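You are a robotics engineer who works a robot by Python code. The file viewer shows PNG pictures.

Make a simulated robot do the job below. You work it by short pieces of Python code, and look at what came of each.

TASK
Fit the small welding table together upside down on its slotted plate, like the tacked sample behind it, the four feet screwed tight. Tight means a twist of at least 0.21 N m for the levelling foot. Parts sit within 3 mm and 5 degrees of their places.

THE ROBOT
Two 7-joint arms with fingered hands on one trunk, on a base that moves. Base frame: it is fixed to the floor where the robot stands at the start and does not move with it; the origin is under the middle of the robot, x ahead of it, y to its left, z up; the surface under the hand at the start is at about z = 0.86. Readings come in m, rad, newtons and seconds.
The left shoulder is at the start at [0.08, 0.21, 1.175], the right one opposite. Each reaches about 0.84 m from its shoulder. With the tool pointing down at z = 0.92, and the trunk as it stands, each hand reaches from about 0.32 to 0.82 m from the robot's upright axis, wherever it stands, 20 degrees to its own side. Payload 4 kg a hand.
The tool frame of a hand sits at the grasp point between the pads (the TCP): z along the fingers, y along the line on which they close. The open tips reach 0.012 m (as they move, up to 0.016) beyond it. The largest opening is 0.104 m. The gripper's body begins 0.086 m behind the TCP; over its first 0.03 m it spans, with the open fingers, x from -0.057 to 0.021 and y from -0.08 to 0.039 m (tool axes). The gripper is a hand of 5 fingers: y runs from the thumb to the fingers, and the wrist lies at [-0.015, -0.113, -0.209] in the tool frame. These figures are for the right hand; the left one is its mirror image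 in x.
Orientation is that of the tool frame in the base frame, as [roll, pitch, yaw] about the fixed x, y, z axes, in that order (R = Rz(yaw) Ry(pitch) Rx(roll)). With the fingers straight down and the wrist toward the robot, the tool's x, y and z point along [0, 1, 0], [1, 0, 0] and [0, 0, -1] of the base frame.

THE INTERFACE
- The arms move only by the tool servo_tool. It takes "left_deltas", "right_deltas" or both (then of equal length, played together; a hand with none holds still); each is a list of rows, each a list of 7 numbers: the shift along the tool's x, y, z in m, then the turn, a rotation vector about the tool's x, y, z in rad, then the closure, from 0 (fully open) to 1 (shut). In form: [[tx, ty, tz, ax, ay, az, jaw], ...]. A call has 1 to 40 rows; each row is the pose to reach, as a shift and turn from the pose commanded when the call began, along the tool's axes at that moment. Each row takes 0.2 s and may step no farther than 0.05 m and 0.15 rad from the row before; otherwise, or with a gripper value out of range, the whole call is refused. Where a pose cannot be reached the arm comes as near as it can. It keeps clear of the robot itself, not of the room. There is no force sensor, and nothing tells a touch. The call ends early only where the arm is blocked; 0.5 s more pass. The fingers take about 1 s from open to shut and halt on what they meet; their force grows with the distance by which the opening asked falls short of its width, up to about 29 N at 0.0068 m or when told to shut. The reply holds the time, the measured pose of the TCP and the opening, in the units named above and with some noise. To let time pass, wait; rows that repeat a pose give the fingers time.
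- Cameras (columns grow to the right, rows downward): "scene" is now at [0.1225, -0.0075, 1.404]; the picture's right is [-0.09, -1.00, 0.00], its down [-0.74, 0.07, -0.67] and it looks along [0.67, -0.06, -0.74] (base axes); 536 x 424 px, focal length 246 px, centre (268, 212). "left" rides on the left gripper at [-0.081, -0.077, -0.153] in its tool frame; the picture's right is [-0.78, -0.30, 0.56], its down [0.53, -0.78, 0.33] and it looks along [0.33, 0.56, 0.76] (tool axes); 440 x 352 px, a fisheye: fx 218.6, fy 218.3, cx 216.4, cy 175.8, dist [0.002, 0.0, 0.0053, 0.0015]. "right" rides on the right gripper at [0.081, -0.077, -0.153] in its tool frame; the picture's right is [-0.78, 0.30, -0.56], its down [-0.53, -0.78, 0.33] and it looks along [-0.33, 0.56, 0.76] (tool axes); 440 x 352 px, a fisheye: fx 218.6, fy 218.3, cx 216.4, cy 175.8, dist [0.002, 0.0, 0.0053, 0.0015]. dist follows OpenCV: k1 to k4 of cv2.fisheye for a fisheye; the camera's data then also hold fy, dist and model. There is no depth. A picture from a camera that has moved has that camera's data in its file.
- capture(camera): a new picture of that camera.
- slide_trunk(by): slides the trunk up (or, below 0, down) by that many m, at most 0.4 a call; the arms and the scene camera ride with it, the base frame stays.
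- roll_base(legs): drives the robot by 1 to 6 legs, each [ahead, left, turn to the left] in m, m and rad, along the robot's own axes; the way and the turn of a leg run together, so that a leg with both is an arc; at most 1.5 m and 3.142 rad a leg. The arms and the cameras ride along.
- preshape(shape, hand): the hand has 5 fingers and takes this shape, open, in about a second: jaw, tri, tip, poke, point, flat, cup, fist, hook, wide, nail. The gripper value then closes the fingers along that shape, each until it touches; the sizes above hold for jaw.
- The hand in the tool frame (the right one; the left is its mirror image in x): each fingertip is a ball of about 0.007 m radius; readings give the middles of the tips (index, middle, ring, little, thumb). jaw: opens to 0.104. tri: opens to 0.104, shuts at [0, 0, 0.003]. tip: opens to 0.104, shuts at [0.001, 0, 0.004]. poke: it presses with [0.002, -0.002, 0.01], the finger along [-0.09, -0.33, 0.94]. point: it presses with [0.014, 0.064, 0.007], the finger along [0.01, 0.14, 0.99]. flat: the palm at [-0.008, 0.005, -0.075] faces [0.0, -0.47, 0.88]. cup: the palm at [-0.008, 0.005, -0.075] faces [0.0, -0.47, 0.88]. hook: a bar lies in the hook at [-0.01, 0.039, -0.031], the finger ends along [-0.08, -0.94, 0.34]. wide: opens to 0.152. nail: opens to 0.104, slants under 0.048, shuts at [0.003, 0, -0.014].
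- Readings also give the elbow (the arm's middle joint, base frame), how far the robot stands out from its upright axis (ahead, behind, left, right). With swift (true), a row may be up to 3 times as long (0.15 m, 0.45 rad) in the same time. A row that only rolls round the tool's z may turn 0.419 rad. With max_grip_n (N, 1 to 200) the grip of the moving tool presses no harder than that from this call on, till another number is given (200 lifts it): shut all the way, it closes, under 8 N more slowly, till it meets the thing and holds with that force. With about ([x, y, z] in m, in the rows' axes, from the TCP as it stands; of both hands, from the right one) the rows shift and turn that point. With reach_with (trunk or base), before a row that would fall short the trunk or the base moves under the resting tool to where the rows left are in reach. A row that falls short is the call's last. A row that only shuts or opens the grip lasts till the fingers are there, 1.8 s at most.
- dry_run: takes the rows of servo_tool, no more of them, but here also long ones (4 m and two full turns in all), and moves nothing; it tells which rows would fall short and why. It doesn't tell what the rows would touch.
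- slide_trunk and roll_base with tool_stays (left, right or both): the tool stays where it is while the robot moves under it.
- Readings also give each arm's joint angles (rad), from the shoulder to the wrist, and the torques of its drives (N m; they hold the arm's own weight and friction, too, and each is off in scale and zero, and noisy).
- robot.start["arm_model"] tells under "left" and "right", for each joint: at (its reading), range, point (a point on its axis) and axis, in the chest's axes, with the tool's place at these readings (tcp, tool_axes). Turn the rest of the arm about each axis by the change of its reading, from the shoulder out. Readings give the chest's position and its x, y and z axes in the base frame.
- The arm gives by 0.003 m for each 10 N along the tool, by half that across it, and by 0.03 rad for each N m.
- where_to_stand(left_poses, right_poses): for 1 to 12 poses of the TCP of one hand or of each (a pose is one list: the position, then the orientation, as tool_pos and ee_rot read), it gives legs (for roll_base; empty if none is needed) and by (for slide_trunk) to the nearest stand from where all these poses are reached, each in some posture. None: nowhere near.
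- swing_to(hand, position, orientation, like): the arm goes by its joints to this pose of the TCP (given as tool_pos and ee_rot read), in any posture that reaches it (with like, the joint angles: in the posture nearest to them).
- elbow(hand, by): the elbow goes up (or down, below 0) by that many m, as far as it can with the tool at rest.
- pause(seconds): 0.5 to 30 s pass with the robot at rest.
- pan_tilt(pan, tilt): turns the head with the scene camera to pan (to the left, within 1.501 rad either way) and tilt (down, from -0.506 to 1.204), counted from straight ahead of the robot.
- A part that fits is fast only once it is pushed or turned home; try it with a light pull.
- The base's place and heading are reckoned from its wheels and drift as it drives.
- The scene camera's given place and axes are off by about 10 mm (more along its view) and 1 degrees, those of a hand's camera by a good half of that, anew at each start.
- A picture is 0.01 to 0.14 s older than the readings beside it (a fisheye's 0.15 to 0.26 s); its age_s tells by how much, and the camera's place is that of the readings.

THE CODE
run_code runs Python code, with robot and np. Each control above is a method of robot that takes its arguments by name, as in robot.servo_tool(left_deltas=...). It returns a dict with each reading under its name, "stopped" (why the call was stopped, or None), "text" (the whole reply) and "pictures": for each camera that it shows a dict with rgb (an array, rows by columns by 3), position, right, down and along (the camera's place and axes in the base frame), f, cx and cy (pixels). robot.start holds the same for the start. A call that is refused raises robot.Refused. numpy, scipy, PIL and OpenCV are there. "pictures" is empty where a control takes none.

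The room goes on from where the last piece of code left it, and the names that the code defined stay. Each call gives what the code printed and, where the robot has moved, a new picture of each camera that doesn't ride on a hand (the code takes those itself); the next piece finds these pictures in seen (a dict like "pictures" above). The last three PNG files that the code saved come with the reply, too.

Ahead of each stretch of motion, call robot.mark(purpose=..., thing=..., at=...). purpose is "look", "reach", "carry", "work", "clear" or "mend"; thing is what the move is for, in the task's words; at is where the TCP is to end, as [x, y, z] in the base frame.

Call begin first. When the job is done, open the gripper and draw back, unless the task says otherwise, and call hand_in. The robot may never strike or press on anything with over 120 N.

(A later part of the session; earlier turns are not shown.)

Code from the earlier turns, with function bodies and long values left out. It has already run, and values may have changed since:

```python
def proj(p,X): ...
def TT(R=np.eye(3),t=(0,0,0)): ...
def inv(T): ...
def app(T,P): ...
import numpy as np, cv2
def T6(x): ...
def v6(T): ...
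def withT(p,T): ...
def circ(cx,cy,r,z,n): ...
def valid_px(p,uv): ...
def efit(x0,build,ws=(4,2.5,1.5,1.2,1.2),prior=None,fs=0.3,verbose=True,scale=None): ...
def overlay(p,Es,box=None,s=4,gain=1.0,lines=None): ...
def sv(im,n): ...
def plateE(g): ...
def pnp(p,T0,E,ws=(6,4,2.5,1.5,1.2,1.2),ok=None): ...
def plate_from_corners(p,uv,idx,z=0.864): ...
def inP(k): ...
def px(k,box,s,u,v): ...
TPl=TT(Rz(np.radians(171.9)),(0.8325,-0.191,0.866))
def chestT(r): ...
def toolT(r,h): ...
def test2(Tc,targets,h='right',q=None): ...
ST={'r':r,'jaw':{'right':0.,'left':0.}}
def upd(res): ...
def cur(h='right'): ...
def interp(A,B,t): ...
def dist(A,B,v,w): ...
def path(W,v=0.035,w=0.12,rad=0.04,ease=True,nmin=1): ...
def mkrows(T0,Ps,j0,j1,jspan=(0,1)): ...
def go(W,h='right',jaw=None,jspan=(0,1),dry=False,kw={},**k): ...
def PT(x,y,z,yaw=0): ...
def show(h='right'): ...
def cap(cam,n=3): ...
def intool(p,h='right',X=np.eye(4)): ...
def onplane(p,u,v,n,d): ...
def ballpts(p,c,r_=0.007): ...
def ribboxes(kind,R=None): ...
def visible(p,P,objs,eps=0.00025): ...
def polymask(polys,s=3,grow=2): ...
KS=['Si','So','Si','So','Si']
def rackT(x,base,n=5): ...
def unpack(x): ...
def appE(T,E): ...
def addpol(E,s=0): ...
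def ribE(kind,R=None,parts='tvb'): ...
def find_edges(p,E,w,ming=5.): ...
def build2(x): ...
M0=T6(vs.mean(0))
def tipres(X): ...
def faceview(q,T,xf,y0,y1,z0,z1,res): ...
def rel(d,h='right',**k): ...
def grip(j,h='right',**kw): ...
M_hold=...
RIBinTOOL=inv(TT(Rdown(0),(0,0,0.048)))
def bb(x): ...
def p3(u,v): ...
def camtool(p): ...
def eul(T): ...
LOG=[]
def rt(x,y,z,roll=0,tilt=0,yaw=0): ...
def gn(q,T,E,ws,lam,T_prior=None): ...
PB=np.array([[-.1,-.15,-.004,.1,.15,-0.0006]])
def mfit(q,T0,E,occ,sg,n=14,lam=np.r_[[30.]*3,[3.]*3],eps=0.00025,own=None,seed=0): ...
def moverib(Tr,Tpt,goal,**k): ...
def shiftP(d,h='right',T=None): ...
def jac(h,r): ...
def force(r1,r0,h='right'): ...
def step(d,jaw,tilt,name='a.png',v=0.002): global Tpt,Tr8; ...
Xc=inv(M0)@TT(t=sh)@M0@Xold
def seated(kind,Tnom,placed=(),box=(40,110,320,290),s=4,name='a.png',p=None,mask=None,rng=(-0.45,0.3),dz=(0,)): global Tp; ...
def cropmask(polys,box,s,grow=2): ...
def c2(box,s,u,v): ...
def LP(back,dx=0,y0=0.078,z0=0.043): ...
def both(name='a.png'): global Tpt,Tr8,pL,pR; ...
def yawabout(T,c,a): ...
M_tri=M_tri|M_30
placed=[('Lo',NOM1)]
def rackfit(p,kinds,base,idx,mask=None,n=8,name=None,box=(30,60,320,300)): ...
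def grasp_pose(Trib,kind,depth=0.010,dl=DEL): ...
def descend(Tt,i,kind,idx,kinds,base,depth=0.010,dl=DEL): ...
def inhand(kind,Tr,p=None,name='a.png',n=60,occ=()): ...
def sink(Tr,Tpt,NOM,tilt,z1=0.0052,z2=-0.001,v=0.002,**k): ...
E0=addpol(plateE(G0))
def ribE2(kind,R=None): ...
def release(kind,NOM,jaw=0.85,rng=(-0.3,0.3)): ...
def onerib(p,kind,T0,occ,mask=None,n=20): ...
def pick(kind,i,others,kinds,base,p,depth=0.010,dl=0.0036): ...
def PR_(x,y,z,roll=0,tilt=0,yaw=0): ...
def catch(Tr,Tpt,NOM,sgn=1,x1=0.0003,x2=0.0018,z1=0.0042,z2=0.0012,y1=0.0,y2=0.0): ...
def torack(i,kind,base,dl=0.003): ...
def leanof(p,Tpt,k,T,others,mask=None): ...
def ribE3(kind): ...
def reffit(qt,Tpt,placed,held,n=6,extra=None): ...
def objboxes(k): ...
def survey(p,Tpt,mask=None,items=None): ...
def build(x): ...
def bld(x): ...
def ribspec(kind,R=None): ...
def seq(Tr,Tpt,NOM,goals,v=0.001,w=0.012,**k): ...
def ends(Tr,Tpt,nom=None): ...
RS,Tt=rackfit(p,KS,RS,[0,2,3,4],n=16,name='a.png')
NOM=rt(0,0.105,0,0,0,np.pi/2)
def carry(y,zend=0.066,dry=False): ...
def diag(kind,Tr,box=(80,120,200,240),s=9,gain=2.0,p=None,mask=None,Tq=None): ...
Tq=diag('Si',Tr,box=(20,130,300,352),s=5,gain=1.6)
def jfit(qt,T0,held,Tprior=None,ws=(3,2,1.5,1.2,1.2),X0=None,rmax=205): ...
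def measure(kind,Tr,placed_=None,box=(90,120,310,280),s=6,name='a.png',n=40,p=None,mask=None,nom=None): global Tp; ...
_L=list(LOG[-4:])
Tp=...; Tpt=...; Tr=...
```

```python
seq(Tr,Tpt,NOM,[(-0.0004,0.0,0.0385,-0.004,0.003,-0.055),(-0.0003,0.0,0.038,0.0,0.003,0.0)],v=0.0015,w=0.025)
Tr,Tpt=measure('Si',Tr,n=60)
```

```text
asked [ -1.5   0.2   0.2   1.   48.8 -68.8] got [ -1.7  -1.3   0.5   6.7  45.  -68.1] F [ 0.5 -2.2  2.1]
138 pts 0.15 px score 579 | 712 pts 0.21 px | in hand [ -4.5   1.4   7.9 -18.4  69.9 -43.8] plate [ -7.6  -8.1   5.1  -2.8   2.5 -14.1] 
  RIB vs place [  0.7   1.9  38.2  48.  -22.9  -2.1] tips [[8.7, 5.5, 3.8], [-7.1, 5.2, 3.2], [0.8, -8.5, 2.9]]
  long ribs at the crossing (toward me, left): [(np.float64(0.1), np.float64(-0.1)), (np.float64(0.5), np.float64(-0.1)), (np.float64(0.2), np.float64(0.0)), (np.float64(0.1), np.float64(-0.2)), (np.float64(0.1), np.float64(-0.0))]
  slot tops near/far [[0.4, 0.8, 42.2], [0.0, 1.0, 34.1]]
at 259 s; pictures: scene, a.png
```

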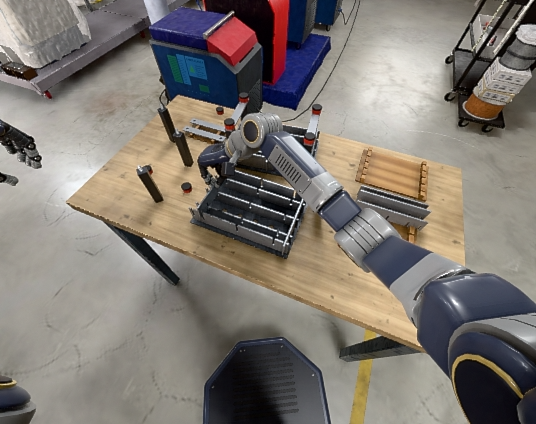

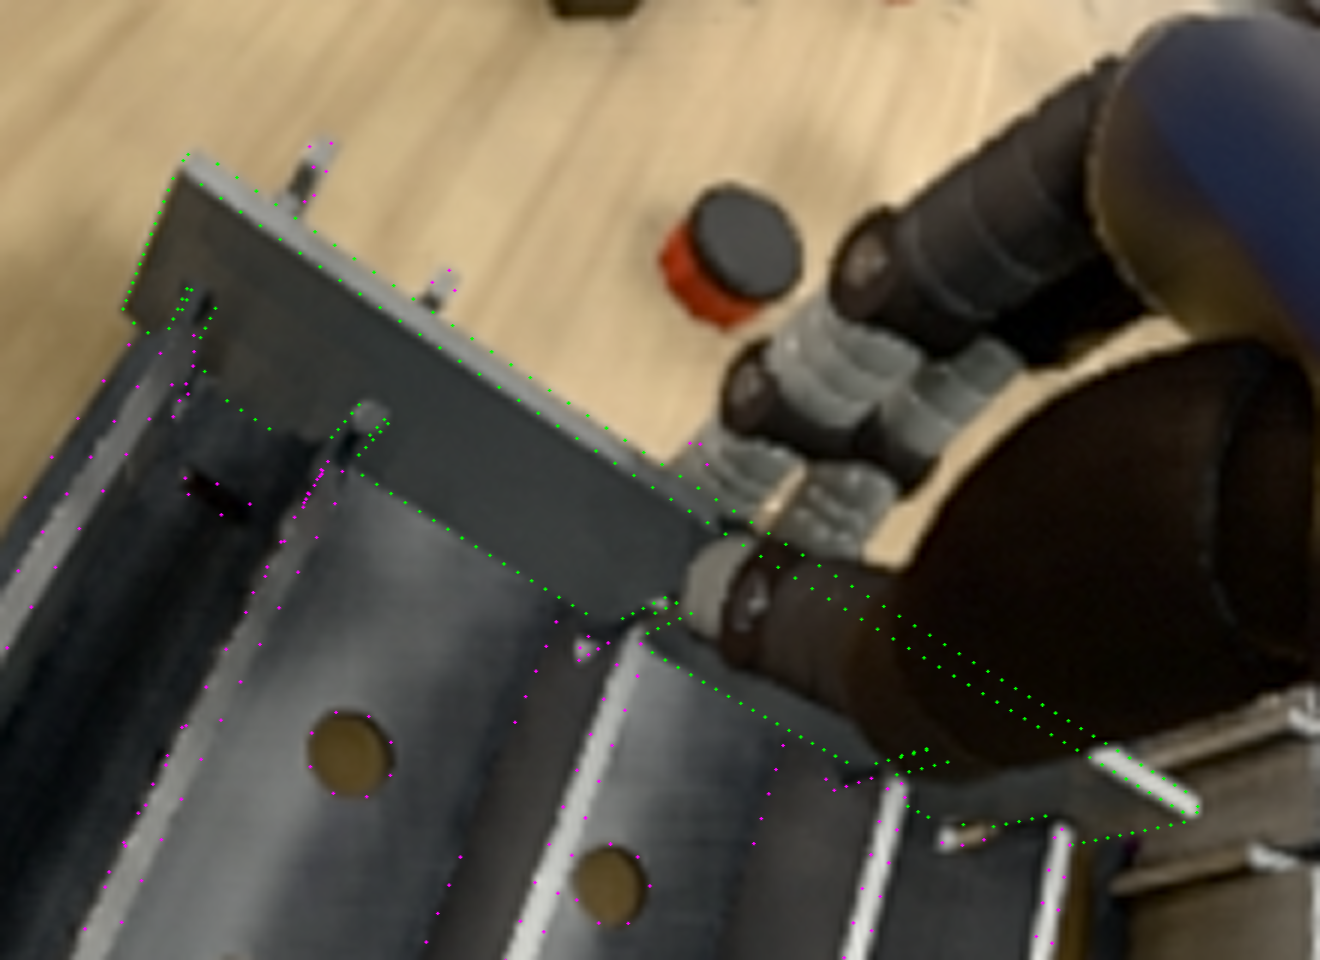

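```python
seq(Tr,Tpt,NOM,[(0.0001,0.0012,0.0350,0.008,-0.008,-0.001),(-0.0001,0.0008,0.030,0.0,-0.004,0.0)],v=0.0015,w=0.015)
Tr,Tpt=measure('Si',Tr,n=60)
```

```text
asked [  0.3  -0.8   8.1  21.2 -46.7  -5.2] got [ -0.1  -0.3   6.5  18.1 -44.7  -4.4] F [ 0.   0.6 -0.4]
133 pts 0.19 px score 527 | 687 pts 0.18 px | in hand [ -4.8   1.7   8.   -4.3  75.5 -45.1] plate [ -8.1  -7.3   4.6  -2.8   3.6 -13.9] 
  RIB vs place [ 0.3  1.8 30.2 17.5 -2.9  1.9] tips [[10.5, 4.7, 3.8], [-7.1, 5.2, 3.2], [1.1, -9.5, 1.0]]
  long ribs at the crossing (toward me, left): [(np.float64(-0.0), np.float64(-0.2)), (np.float64(0.5), np.float64(-0.3)), (np.float64(0.2), np.float64(-0.0)), (np.float64(-0.2), np.float64(-0.3)), (np.float64(-0.1), np.float64(-0.1))]
  slot tops near/far [[0.1, 1.4, 31.7], [0.4, 1.5, 28.7]]
at 261 s; pictures: scene, a.png
```

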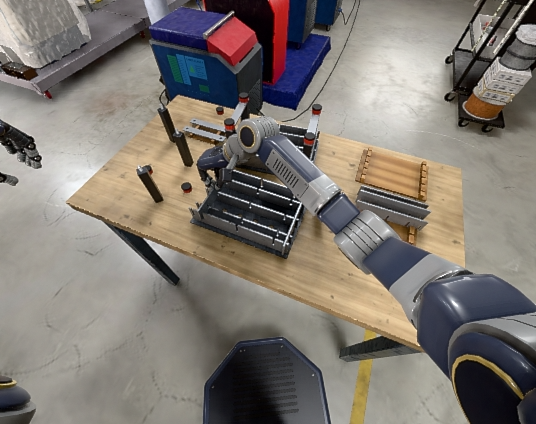

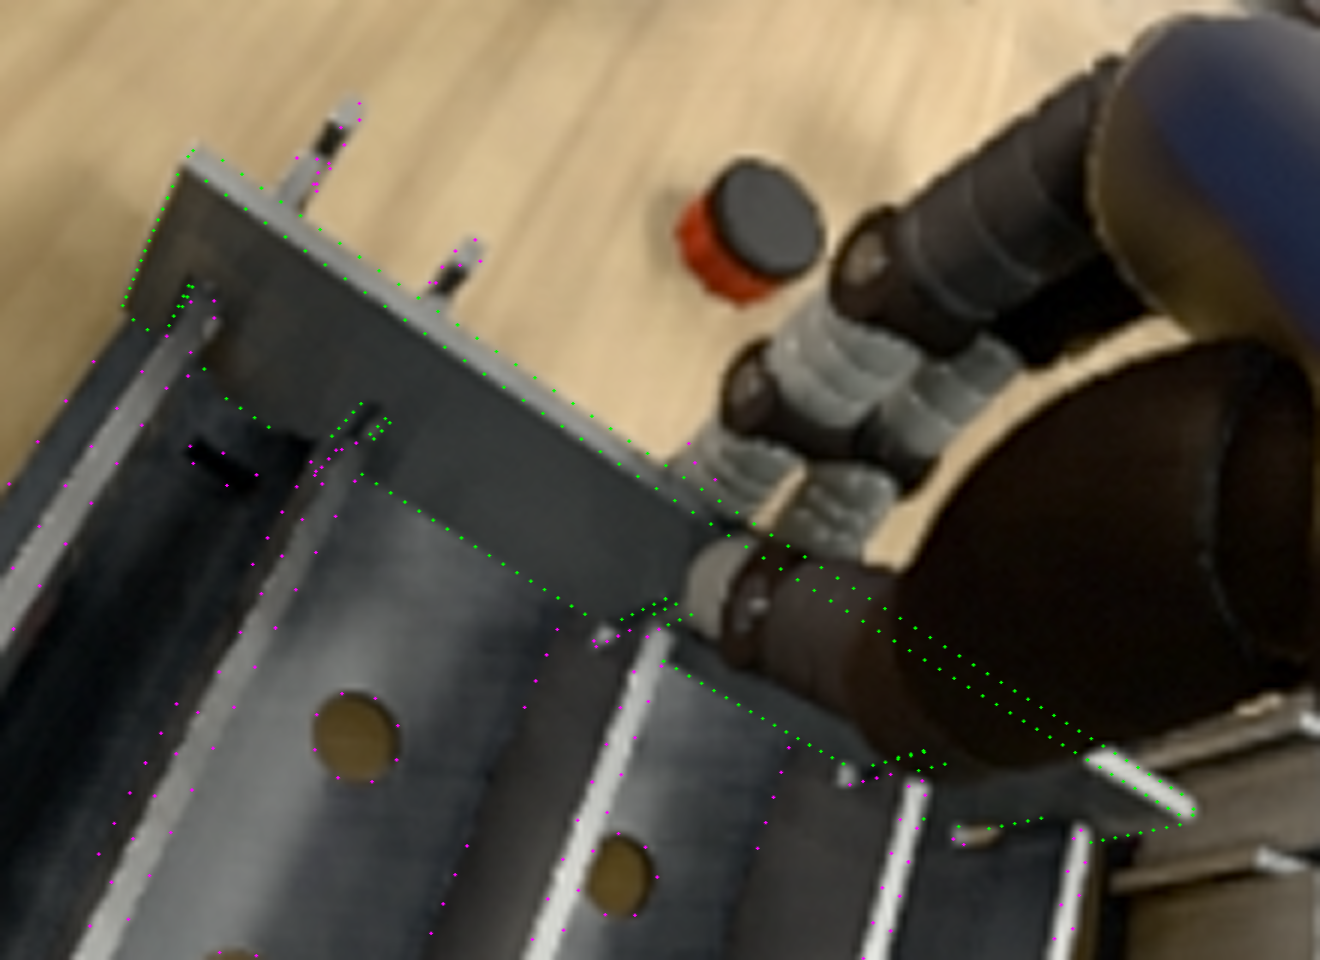

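```python
seq(Tr,Tpt,NOM,[(-0.0001,0.0001,0.025,0.0,0.0,0.0),(-0.0001,0.0001,0.016,0.0,0.0,0.0)],v=0.002,w=0.012)
Tr,Tpt=measure('Si',Tr,n=60)
print('tips in P',(app(inv(Tpt),np.array(ST['r']['right_fingertips']))*1000).round(1).tolist())
```

```text
asked [ -1.3  -1.4  14.1   3.7 -17.5   0.6] got [ -0.8  -1.   15.2   5.  -16.   -0.1] F [0.2 0.2 0.3]
115 pts 0.20 px score 454 | 663 pts 0.20 px | in hand [ -4.2   2.3   8.6  22.6  53.7 -37.2] plate [ -7.5  -7.3   4.6  -1.9   3.1 -14.2] 
  RIB vs place [  0.2  -0.1  17.7  24.9 -21.7  11.3] tips [[9.9, 6.1, 4.3], [-7.1, 5.2, 3.2], [2.0, -7.7, 2.9]]
  long ribs at the crossing (toward me, left): [(np.float64(-0.1), np.float64(-0.2)), (np.float64(0.6), np.float64(-0.2)), (np.float64(0.2), np.float64(-0.1)), (np.float64(-0.1), np.float64(-0.2)), (np.float64(-0.1), np.float64(-0.0))]
  slot tops near/far [[-1.2, -0.7, 19.8], [0.7, -0.6, 15.6]]
tips in P [[-7.8, 112.5, 53.5], [9.2, 112.3, 54.5], [28.3, 98.0, 121.4], [40.3, 98.0, 127.7], [0.7, 99.0, 53.9]]
at 263 s; pictures: scene, a.png
```

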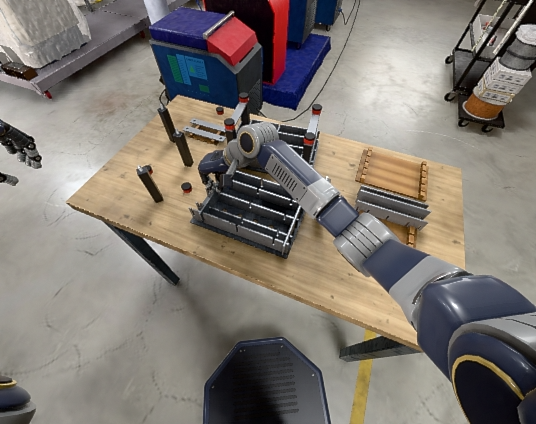

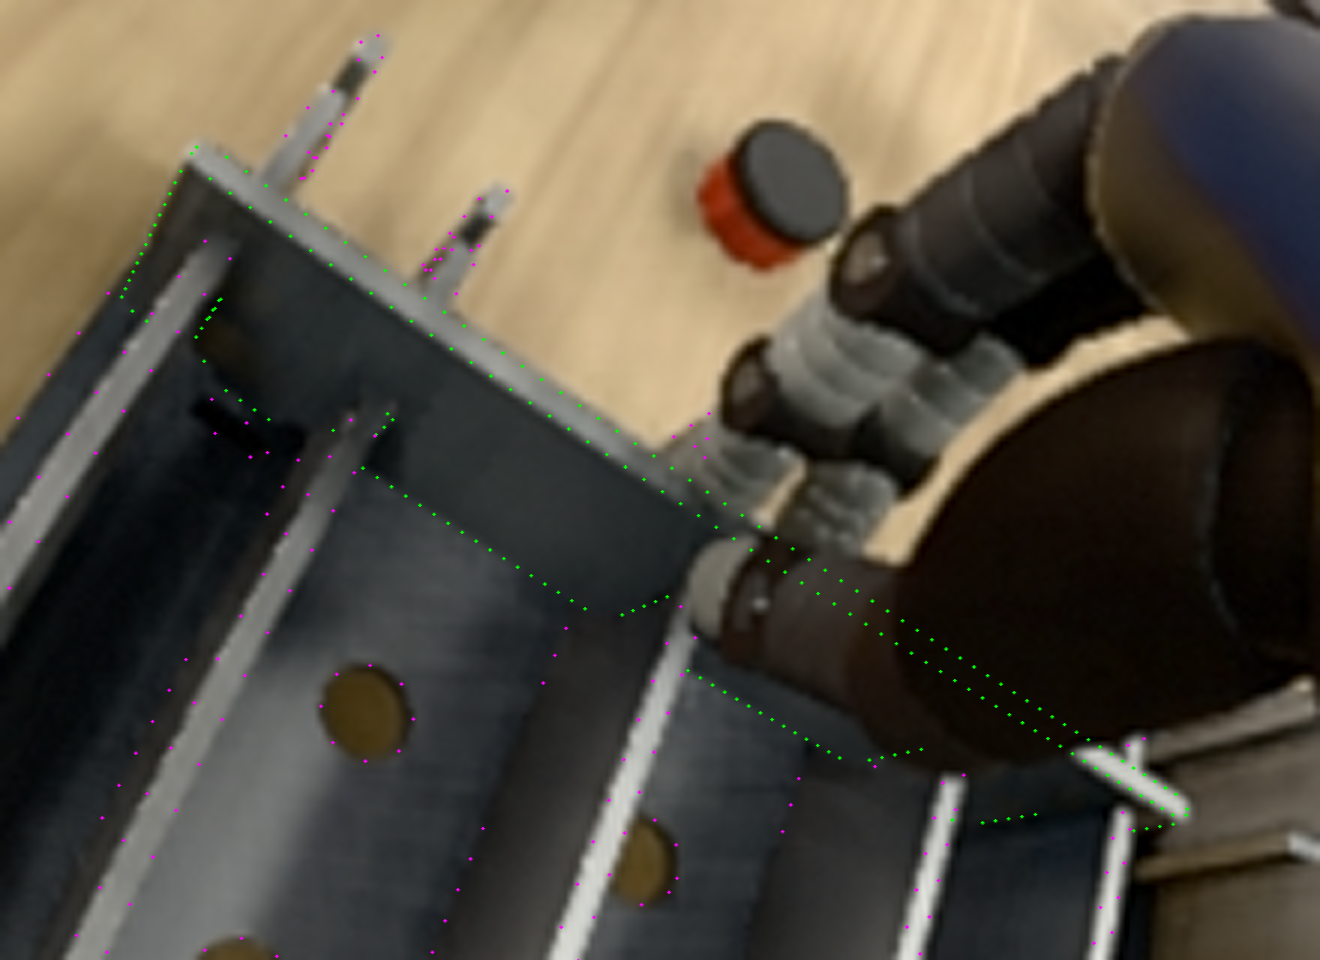

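```python
def letgo(kind,Tr,Tpt,z,jaw=0.87):
    r0=ST['r'];A=cur();G=A@Tpt@NOM@rt(-0.0001,0,z,0,0,0)@inv(Tr)
    rows=mkrows(A,[interp(A,G,0.6),G,G,G,G],1.0,1.0)
    for i,j in zip((2,3,4),(0.96,0.91,jaw)): rows[i][6]=j
    upd(robot.servo_tool(right_deltas=rows));ST['jaw']['right']=jaw
def chk(kind,zs=(0,0.0037,0.012),p=None,box=(90,120,310,280),s=6):
    global Tp
    p=p or cap('right',6);p['mask']=M_tri;qt=withT(p,M0@Xc);B=ribboxes(kind);E=ribE2(kind)
    T0=inv(camtool(p))@Tp;held=[(T0@NOM,B)]
    Ta,_,_=reffit(qt,T0,placed,held,n=8);c=jfit(qt,Ta,held,T0);Tpt=c[0];Tp=camtool(p)@Tpt;out=[]
    ob=[(Tpt@T,objboxes(k)) for k,T in placed]+[(Tpt,PB)]
    for z in zs:
        for ro in (-0.02,0,0.02):
            T=Tpt@NOM@rt(0,0,z,ro);v=visible(qt,appE(T,E),ob+[(T,B)]);g=gn(qt,T,E[v],(2,1.5,1.2),np.r_[1000.,1000,30,3,30,100]);out.append((g[1],g[0],v))
    sc,T,v=max(out,key=lambda a:a[0]);print(c[3],'score',round(sc),'RIB vs place',eul(inv(Tpt@NOM)@T));ends(T,Tpt)
    sv(overlay(qt,[appE(T,E)[v],c[4][::2]],box,s,gain=1.5),'a.png');return T,Tpt
robot.mark(purpose='carry',thing='low cross rib',at=list(map(float,app(Tp,np.array([0,0.105,0.055])))))
letgo('Si',Tr,Tpt,0.0157)
T_,Tpt=chk('Si')
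```

```text
675 pts 0.23 px score 306 RIB vs place [-0.2  0.9  0.6 -8.6 -5.1 -1.4]
  slot tops near/far [[-0.2, 1.1, -0.1], [-0.4, 1.1, 1.3]]
at 265 s; pictures: scene, a.png
```

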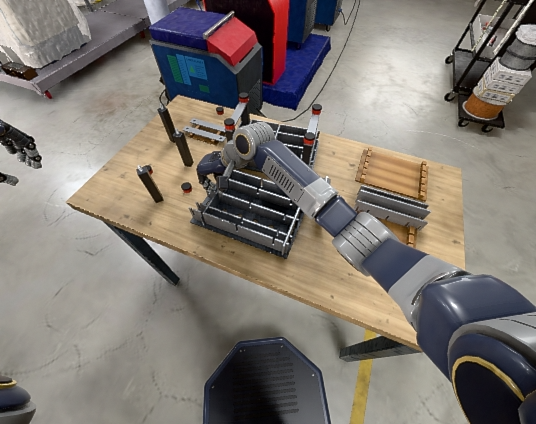

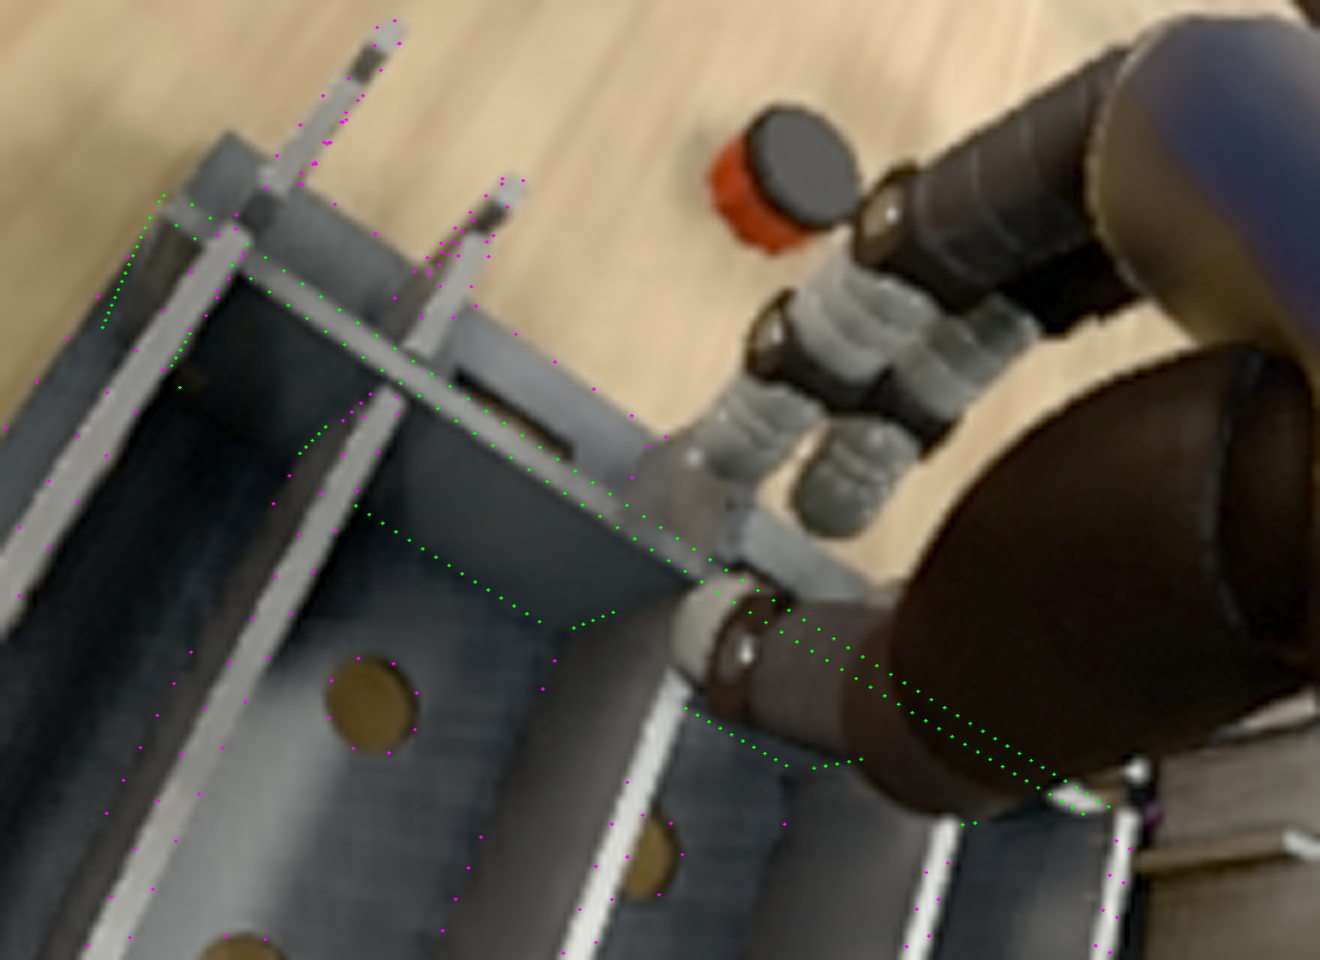

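```python
placed.append(('Si',NOM@rt(-0.0002,0,0)))
G=torack(3,'So',RS,dl=-0.001)
robot.mark(purpose='reach',thing='tall cross rib',at=list(map(float,G[:3,3])))
W=[shiftP([0,0,0.04]),PT(-0.02,-0.17,0.165,1.05),PT(0.09,-0.345,0.16,0.2),shiftP([0,0,0.04],T=G)]
print(go(W,dry=True,v=0.045,w=0.14,rad=[0.02,0.06,0.05])[:100])
go(W,jaw=0.80,jspan=(0.2,0.7),v=0.045,w=0.14,rad=[0.02,0.06,0.05]);show()
p=cap('right',3)
RS,Tt=rackfit(p,KS,RS,[2,3,4],n=16,name='a.png')
```

```text
every row is in reach
right fingertips at the last pose, as now bent (base frame): [[0.725, 0.205, 0
right P: [ 147.9 -384.4  101.4] rpy [ 0.11  0.44 -1.02] open 19.8 q [ 0.87  0.42 -0.47  1.8   0.11 -1.53  0.17] tau [ 0.9  8.  -0.4  6.4 -0.3  1.   0. ] elbow [-0.2  -0.45  0.13] t 268.5
rack 302 pts 0.19 px score 1451 [  61.4 -377.9    9.9    4.6    4.9  -11.1]
at 269 s; pictures: scene, a.png
```

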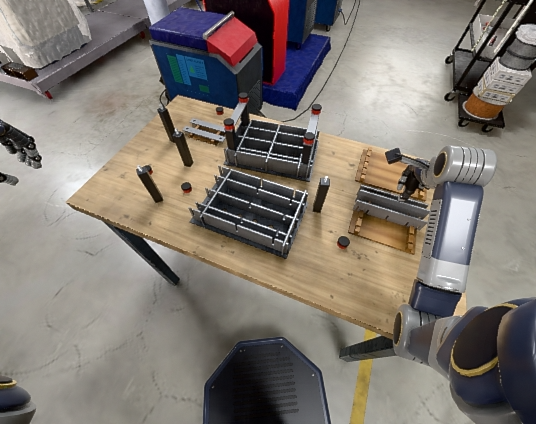

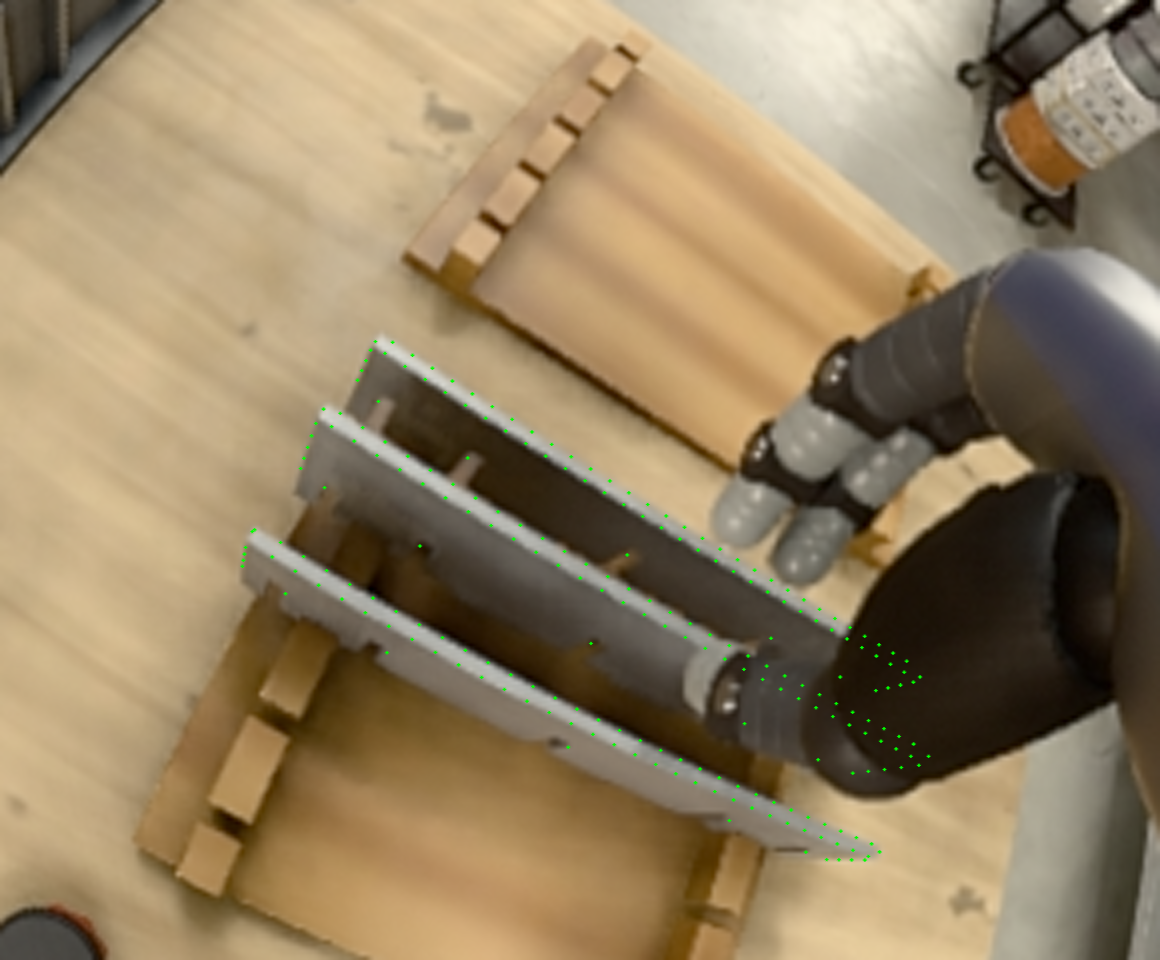

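```python
Tr=pick('So',3,[2,4],KS,RS,p,depth=0.0075,dl=-0.001)
```

```text
rib 87 pts 0.23 px score 433 [  0.1  -0.2   1.6  -0.1 -10.6   1.5]
rib 79 pts 0.14 px score 406 [-0.7  1.2 -0.5  0.1 -3.8  0. ]
left to go [ 0.8 -0.7  1.6 -9.3  1.7  2.5]
right P: [ 150.7 -380.4   64.1] rpy [ 0.29 -0.03 -0.51] open 19.8 q [ 0.87  0.34 -0.48  1.74  0.08 -1.4   0.14] tau [ 0.4  8.  -0.6  6.5 -0.2  1.  -0. ] elbow [-0.22 -0.44  0.12] t 269.7
at 270 s; pictures: scene
```

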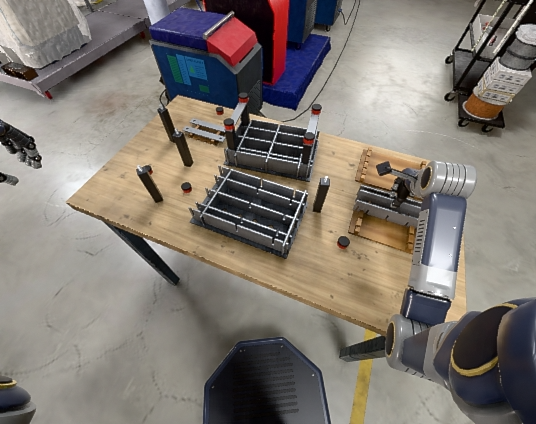

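```python
def closeon(kind,Tr,depth=0.0075,dl=-0.001,f=12):
    g=grasp_pose(Tr,kind,depth,dl);D=TT(t=g[:3,3]);r_=[float(a) for a in v6(D)]
    upd(robot.servo_tool(right_deltas=[r_+[0.86],r_+[1.0]],max_grip_n=f));ST['jaw']['right']=1.0
    return inv(D)@Tr
Tr=closeon('So',Tr)
robot.mark(purpose='carry',thing='tall cross rib',at=list(map(float,app(Tp,np.array([0,0.135,0.058])))))
go([shiftP([0,0,0.012]),shiftP([0,0,0.06])],v=0.02,rad=0.005);show()
Tr=inhand('So',Tr,n=60)
print(eul(inv(Tp)@cur()@Tr))
```

```text
off target (tool axes) [ 0.      0.0007 -0.0029 -0.     -0.      0.    ]
right P: [ 151.6 -379.9  124.9] rpy [ 0.29 -0.03 -0.51] open 0.6 q [ 0.84  0.47 -0.45  1.82  0.12 -1.59  0.18] tau [-0.1  9.6 -0.7  6.1 -0.4  1.5  0.1] elbow [-0.18 -0.45  0.13] t 273.4
185 pts 0.19 px score 806 in hand [ -3.3   0.8  -4.1 -13.   40.4 -16.5] tips [[8.6, 5.1, 4.0], [-9.1, 6.0, 3.9], [-0.3, -9.3, 2.3]] open 0.0006
[ 161.5 -368.2   68.5   -5.5   34.9   -9.8]
at 273 s; pictures: scene, a.png
```

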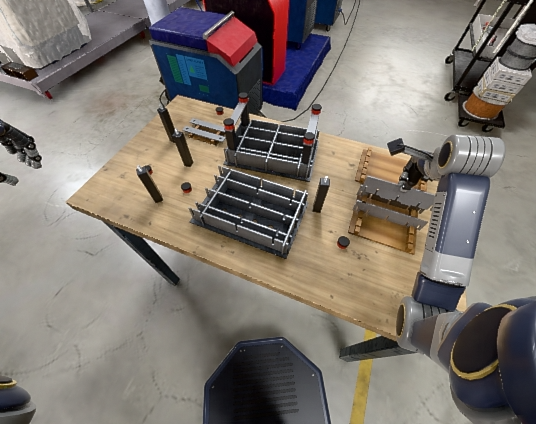

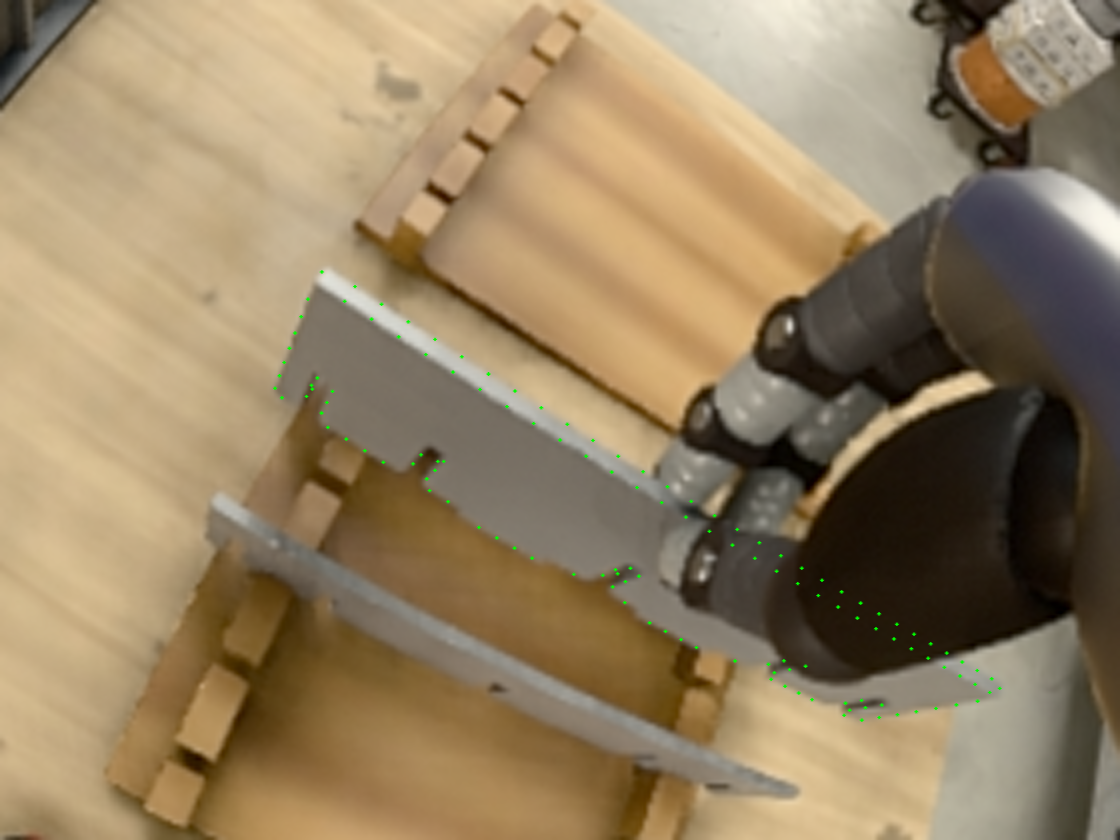

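```python
NOM=rt(0,0.135,0,0,0,np.pi/2)
def carry(y,zend=0.064,dry=False,x0=0.06):
    W=[PR_(x0,-0.345,0.15,0,0,0.3),PR_(-0.005,-0.17,0.172,0,0,1.35),PR_(0,y-0.01 if y>-0.05 else y,0.125,0,0,np.pi/2),PR_(0,y,zend,0,0,np.pi/2)]
    return go(W,v=0.04,w=0.13,rad=[0.03,0.05,0.04],dry=dry)
t_=carry(0.135,dry=True,x0=0.10);print(t_[:200])
if t_.startswith('every'):
    carry(0.135,x0=0.10);show()
    Tr,Tpt=measure('So',Tr,n=80)
```

```text
every row is in reach
right fingertips at the last pose, as now bent (base frame): [[0.826, -0.326, 0.978], [0.809, -0.324, 0.979], [0.793, -0.31, 1.046], [0.782, -0.306, 1.051], [0.82, -0.311, 0.98]]
off target (tool axes) [-0.0004 -0.0001  0.0051  0.0025  0.0065  0.0033]
right P: [ -3.2 128.2 115. ] rpy [ 1.38 -2.04 89.86] open 1.0 q [-0.09  1.04 -0.8   0.95  0.94 -1.14 -0.38] tau [ 0.2 16.4  1.8  6.6  0.6  1.2  0. ] elbow [-0.07 -0.27  0.25] t 278.6
171 pts 0.27 px score 735 | 1004 pts 0.19 px | in hand [ -5.1   1.6  -3.9  17.9  69.9 -14.1] plate [ -8.4  -7.5   5.2  -3.1   2.  -13.9] 
  RIB vs place [-0.8  1.2 57.6 39.1 32.9 -1.2] tips [[7.7, 5.1, 4.2], [-10.2, 6.3, 4.5], [-0.3, -9.3, 2.3]]
  long ribs at the crossing (toward me, left): [(np.float64(-0.2), np.float64(-0.2)), (np.float64(0.4), np.float64(-0.2)), (np.float64(0.2), np.float64(-0.1)), (np.float64(0.1), np.float64(-0.2)), (np.float64(0.1), np.float64(0.1))]
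  slot tops near/far [[0.0, 0.3, 60.9], [-0.2, 0.4, 54.2]]
at 279 s; pictures: scene, a.png
```

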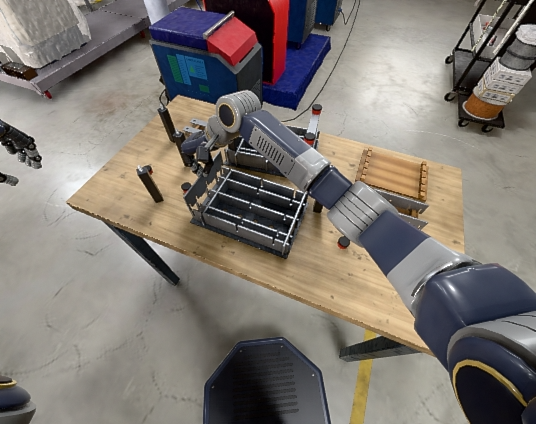

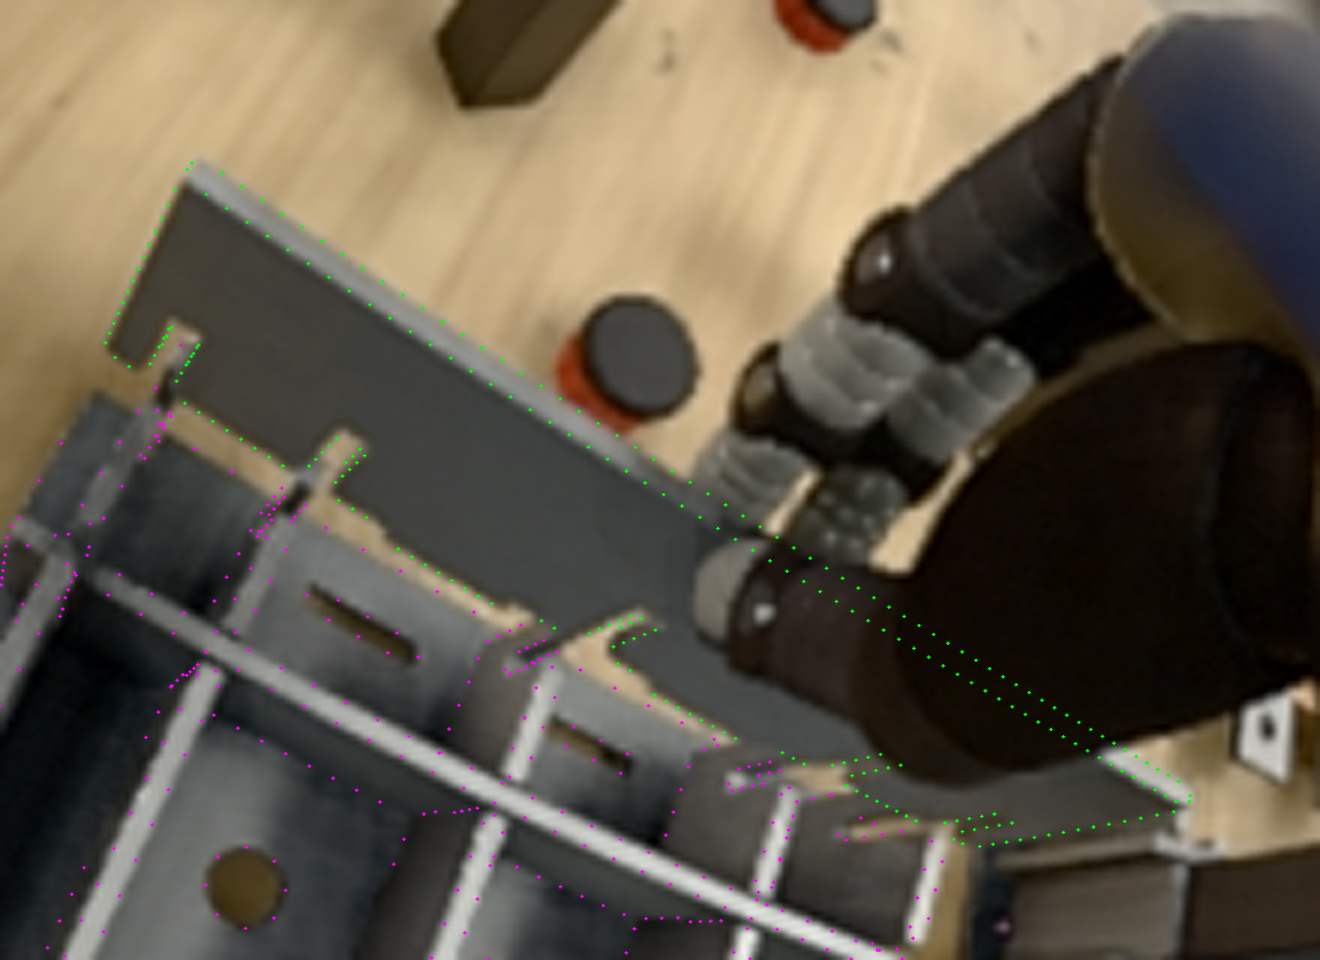

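```python
seq(Tr,Tpt,NOM,[(-0.0002,0.0005,0.056,0.003,0.012,0.0),(-0.0002,0.0005,0.0385,0.0,0.008,0.0)],v=0.004,w=0.025)
Tr,Tpt=measure('So',Tr,n=80)
```

```text
asked [  0.9  -1.4  18.9 -24.3 -39.4  -3.2] got [  1.2  -0.6  17.4 -19.9 -42.9  -4.4] F [ 1.1  2.1 -2.4]
167 pts 0.27 px score 617 | 816 pts 0.19 px | in hand [ -4.4   2.   -4.7  25.   63.1 -14.5] plate [ -9.   -7.2   3.7  -1.7   3.5 -14.5] 
  RIB vs place [ 0.4 -0.1 40.8  6.3  4.3 -0.4] tips [[7.7, 5.1, 4.2], [-10.2, 6.3, 4.5], [-0.5, -8.4, 2.6]]
  long ribs at the crossing (toward me, left): [(np.float64(-0.2), np.float64(-0.2)), (np.float64(0.4), np.float64(-0.2)), (np.float64(0.1), np.float64(-0.1)), (np.float64(0.1), np.float64(-0.3)), (np.float64(0.1), np.float64(0.0))]
  slot tops near/far [[0.5, -0.3, 41.3], [0.4, -0.3, 40.2]]
at 280 s; pictures: scene, a.png
```

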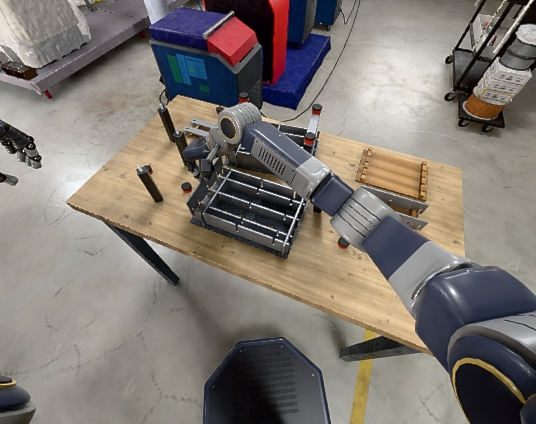

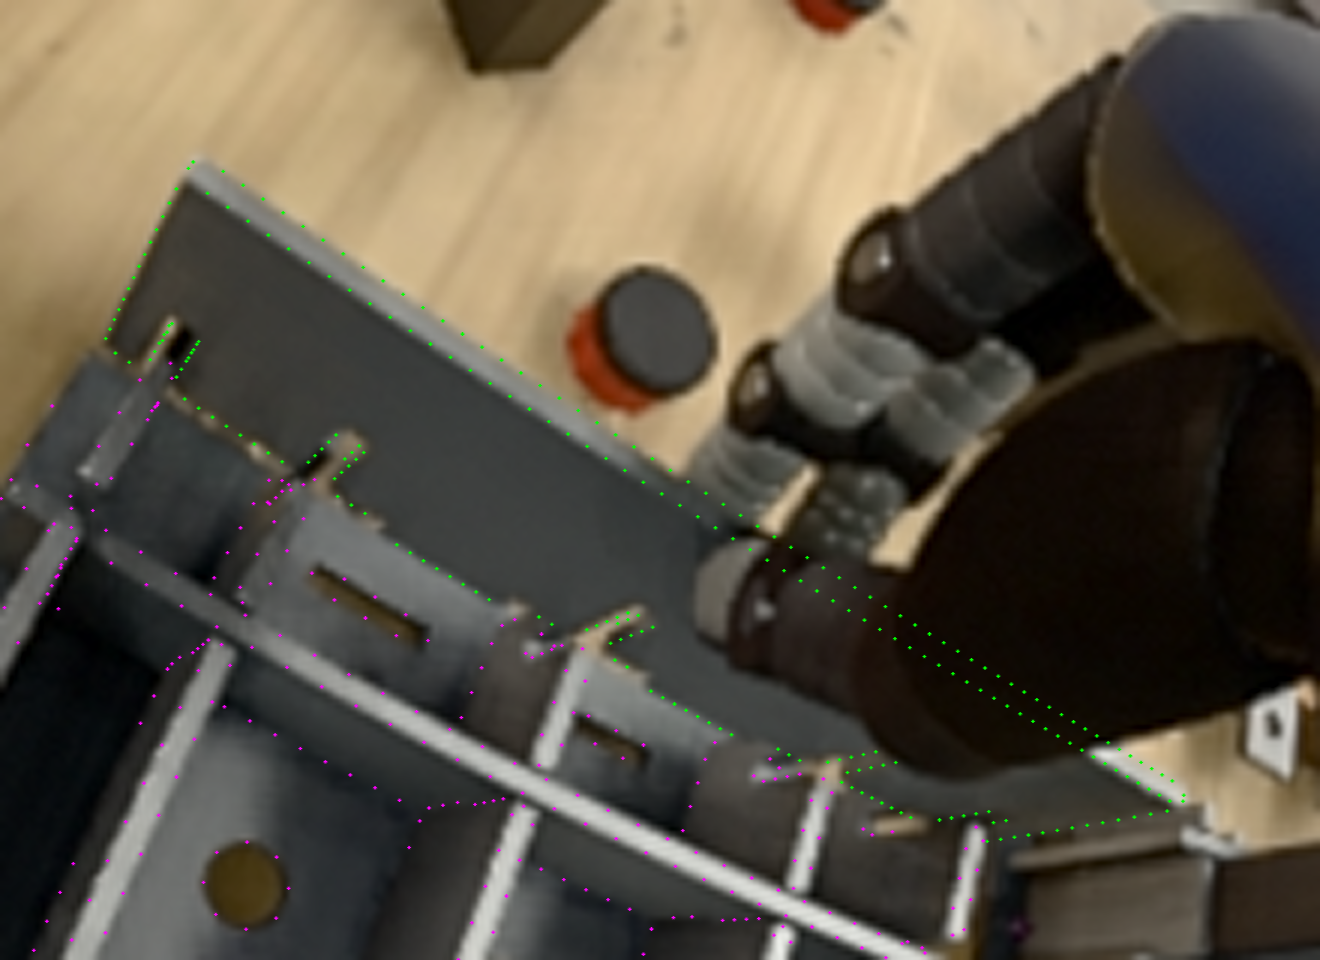

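```python
seq(Tr,Tpt,NOM,[(-0.0002,0.0002,0.037,0.002,0.003,0.0),(-0.0002,0.0002,0.030,0.0,0.002,0.0)],v=0.003,w=0.012)
Tr,Tpt=measure('So',Tr,n=60)
```

```text
asked [ 0.9 -1.3 10.7 -2.2 -6.3 -0.8] got [-0.5 -0.6  8.9 -3.  -6.   0.6] F [-3.1 -1.3 -0.7]
133 pts 0.18 px score 490 | 724 pts 0.19 px | in hand [-4.7  2.8 -5.2 50.2 74.3  0.5] plate [ -8.2  -7.6   3.6  -1.5   1.3 -11.8] 
  RIB vs place [-0.4  1.  29.5 23.  13.2 15.4] tips [[7.7, 5.1, 4.2], [-10.2, 6.3, 4.5], [-0.5, -8.4, 2.6]]
  long ribs at the crossing (toward me, left): [(np.float64(1.2), np.float64(-0.3)), (np.float64(1.2), np.float64(-0.3)), (np.float64(1.4), np.float64(-0.1)), (np.float64(0.1), np.float64(-0.2)), (np.float64(-0.1), np.float64(0.2))]
  slot tops near/far [[-1.4, 0.4, 31.4], [1.2, 0.5, 27.5]]
at 282 s; pictures: scene, a.png
```

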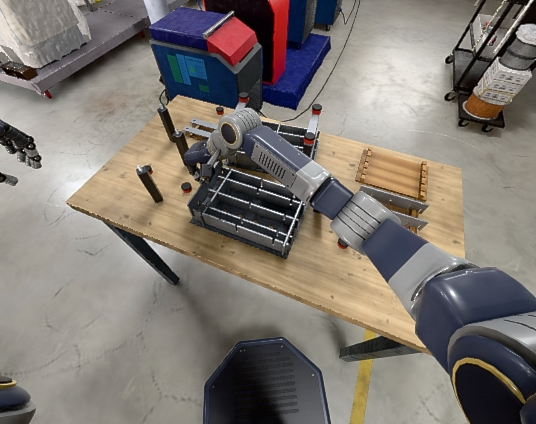

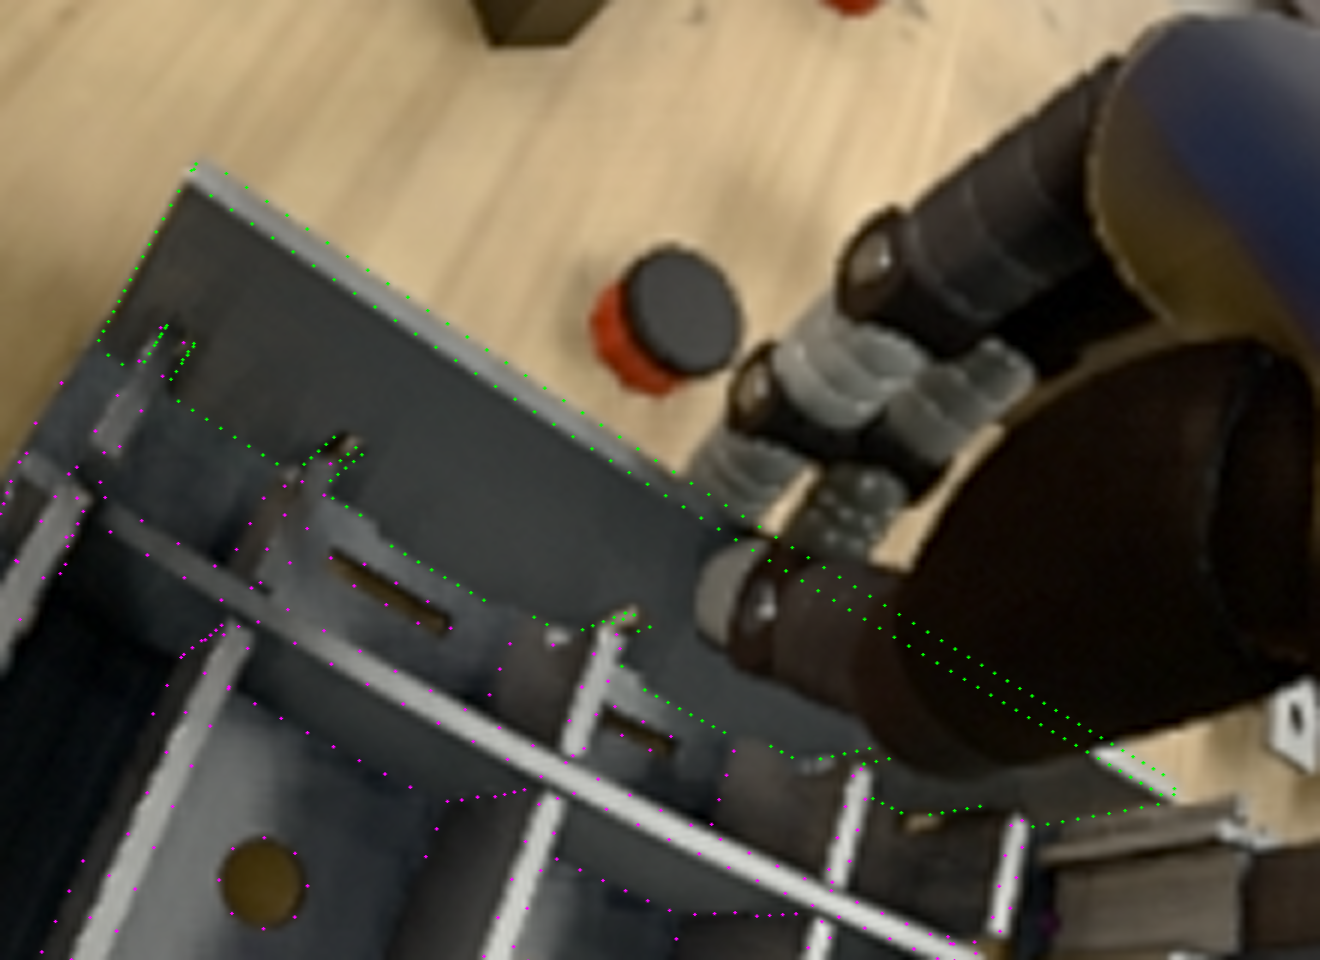

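```python
p=cap('right',10);p['mask']=M_hold;qt=withT(p,M0@Xc);E=ribE2('So');B=ribboxes('So');res_=[]
ob=[(Tpt,PB)]+[(Tpt@T,objboxes(k)) for k,T in placed]
for ro in (0,0.025,0.05):
  for yw in (-0.02,0,0.02):
    for z in (0.029,0.032):
        T,v,s=mfit(qt,Tpt@NOM@rt(0,0.001,z,ro,0.01,yw),E,ob,np.r_[[0.001]*3,0.01,0.02,0.01],n=8,own=B);res_.append((float(s.split()[-1]),s,T,v))
res_.sort(key=lambda a:-a[0])
for a in res_[:10]:print(a[1],eul(inv(Tpt@NOM)@a[2]))
T=res_[0][2];ends(T,Tpt)
sv(overlay(qt,[appE(T,E)[res_[0][3]]],(90,135,170,215),13,gain=2.2),'a.png')
sv(overlay(qt,[appE(T,E)[res_[0][3]]],(210,220,300,280),13,gain=1.8),'b.png')
```

```text
140 pts 0.22 px score 532 [-0.9  1.3 30.5 31.8  9.1 20.7]
129 pts 0.15 px score 487 [-0.4  0.9 29.4 22.4 13.3 14.8]
129 pts 0.17 px score 485 [-0.4  0.9 29.3 22.2 13.5 14.9]
128 pts 0.17 px score 484 [-0.4  0.9 29.3 21.9 13.5 14.7]
129 pts 0.17 px score 484 [-0.4  0.9 29.3 22.6 13.5 15. ]
127 pts 0.17 px score 483 [-0.4  0.9 29.3 21.9 13.5 14.6]
128 pts 0.17 px score 483 [-0.4  1.  29.3 22.8 13.5 15.1]
128 pts 0.16 px score 483 [-0.4  0.9 29.5 22.7 13.3 15.2]
128 pts 0.18 px score 483 [-0.4  0.9 29.5 22.5 13.2 15. ]
127 pts 0.16 px score 482 [-0.4  0.9 29.3 22.1 13.7 14.9]
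  slot tops near/far [[-2.4, 0.6, 33.2], [1.1, 0.7, 27.8]]
at 282 s; pictures: a.png, b.png
```

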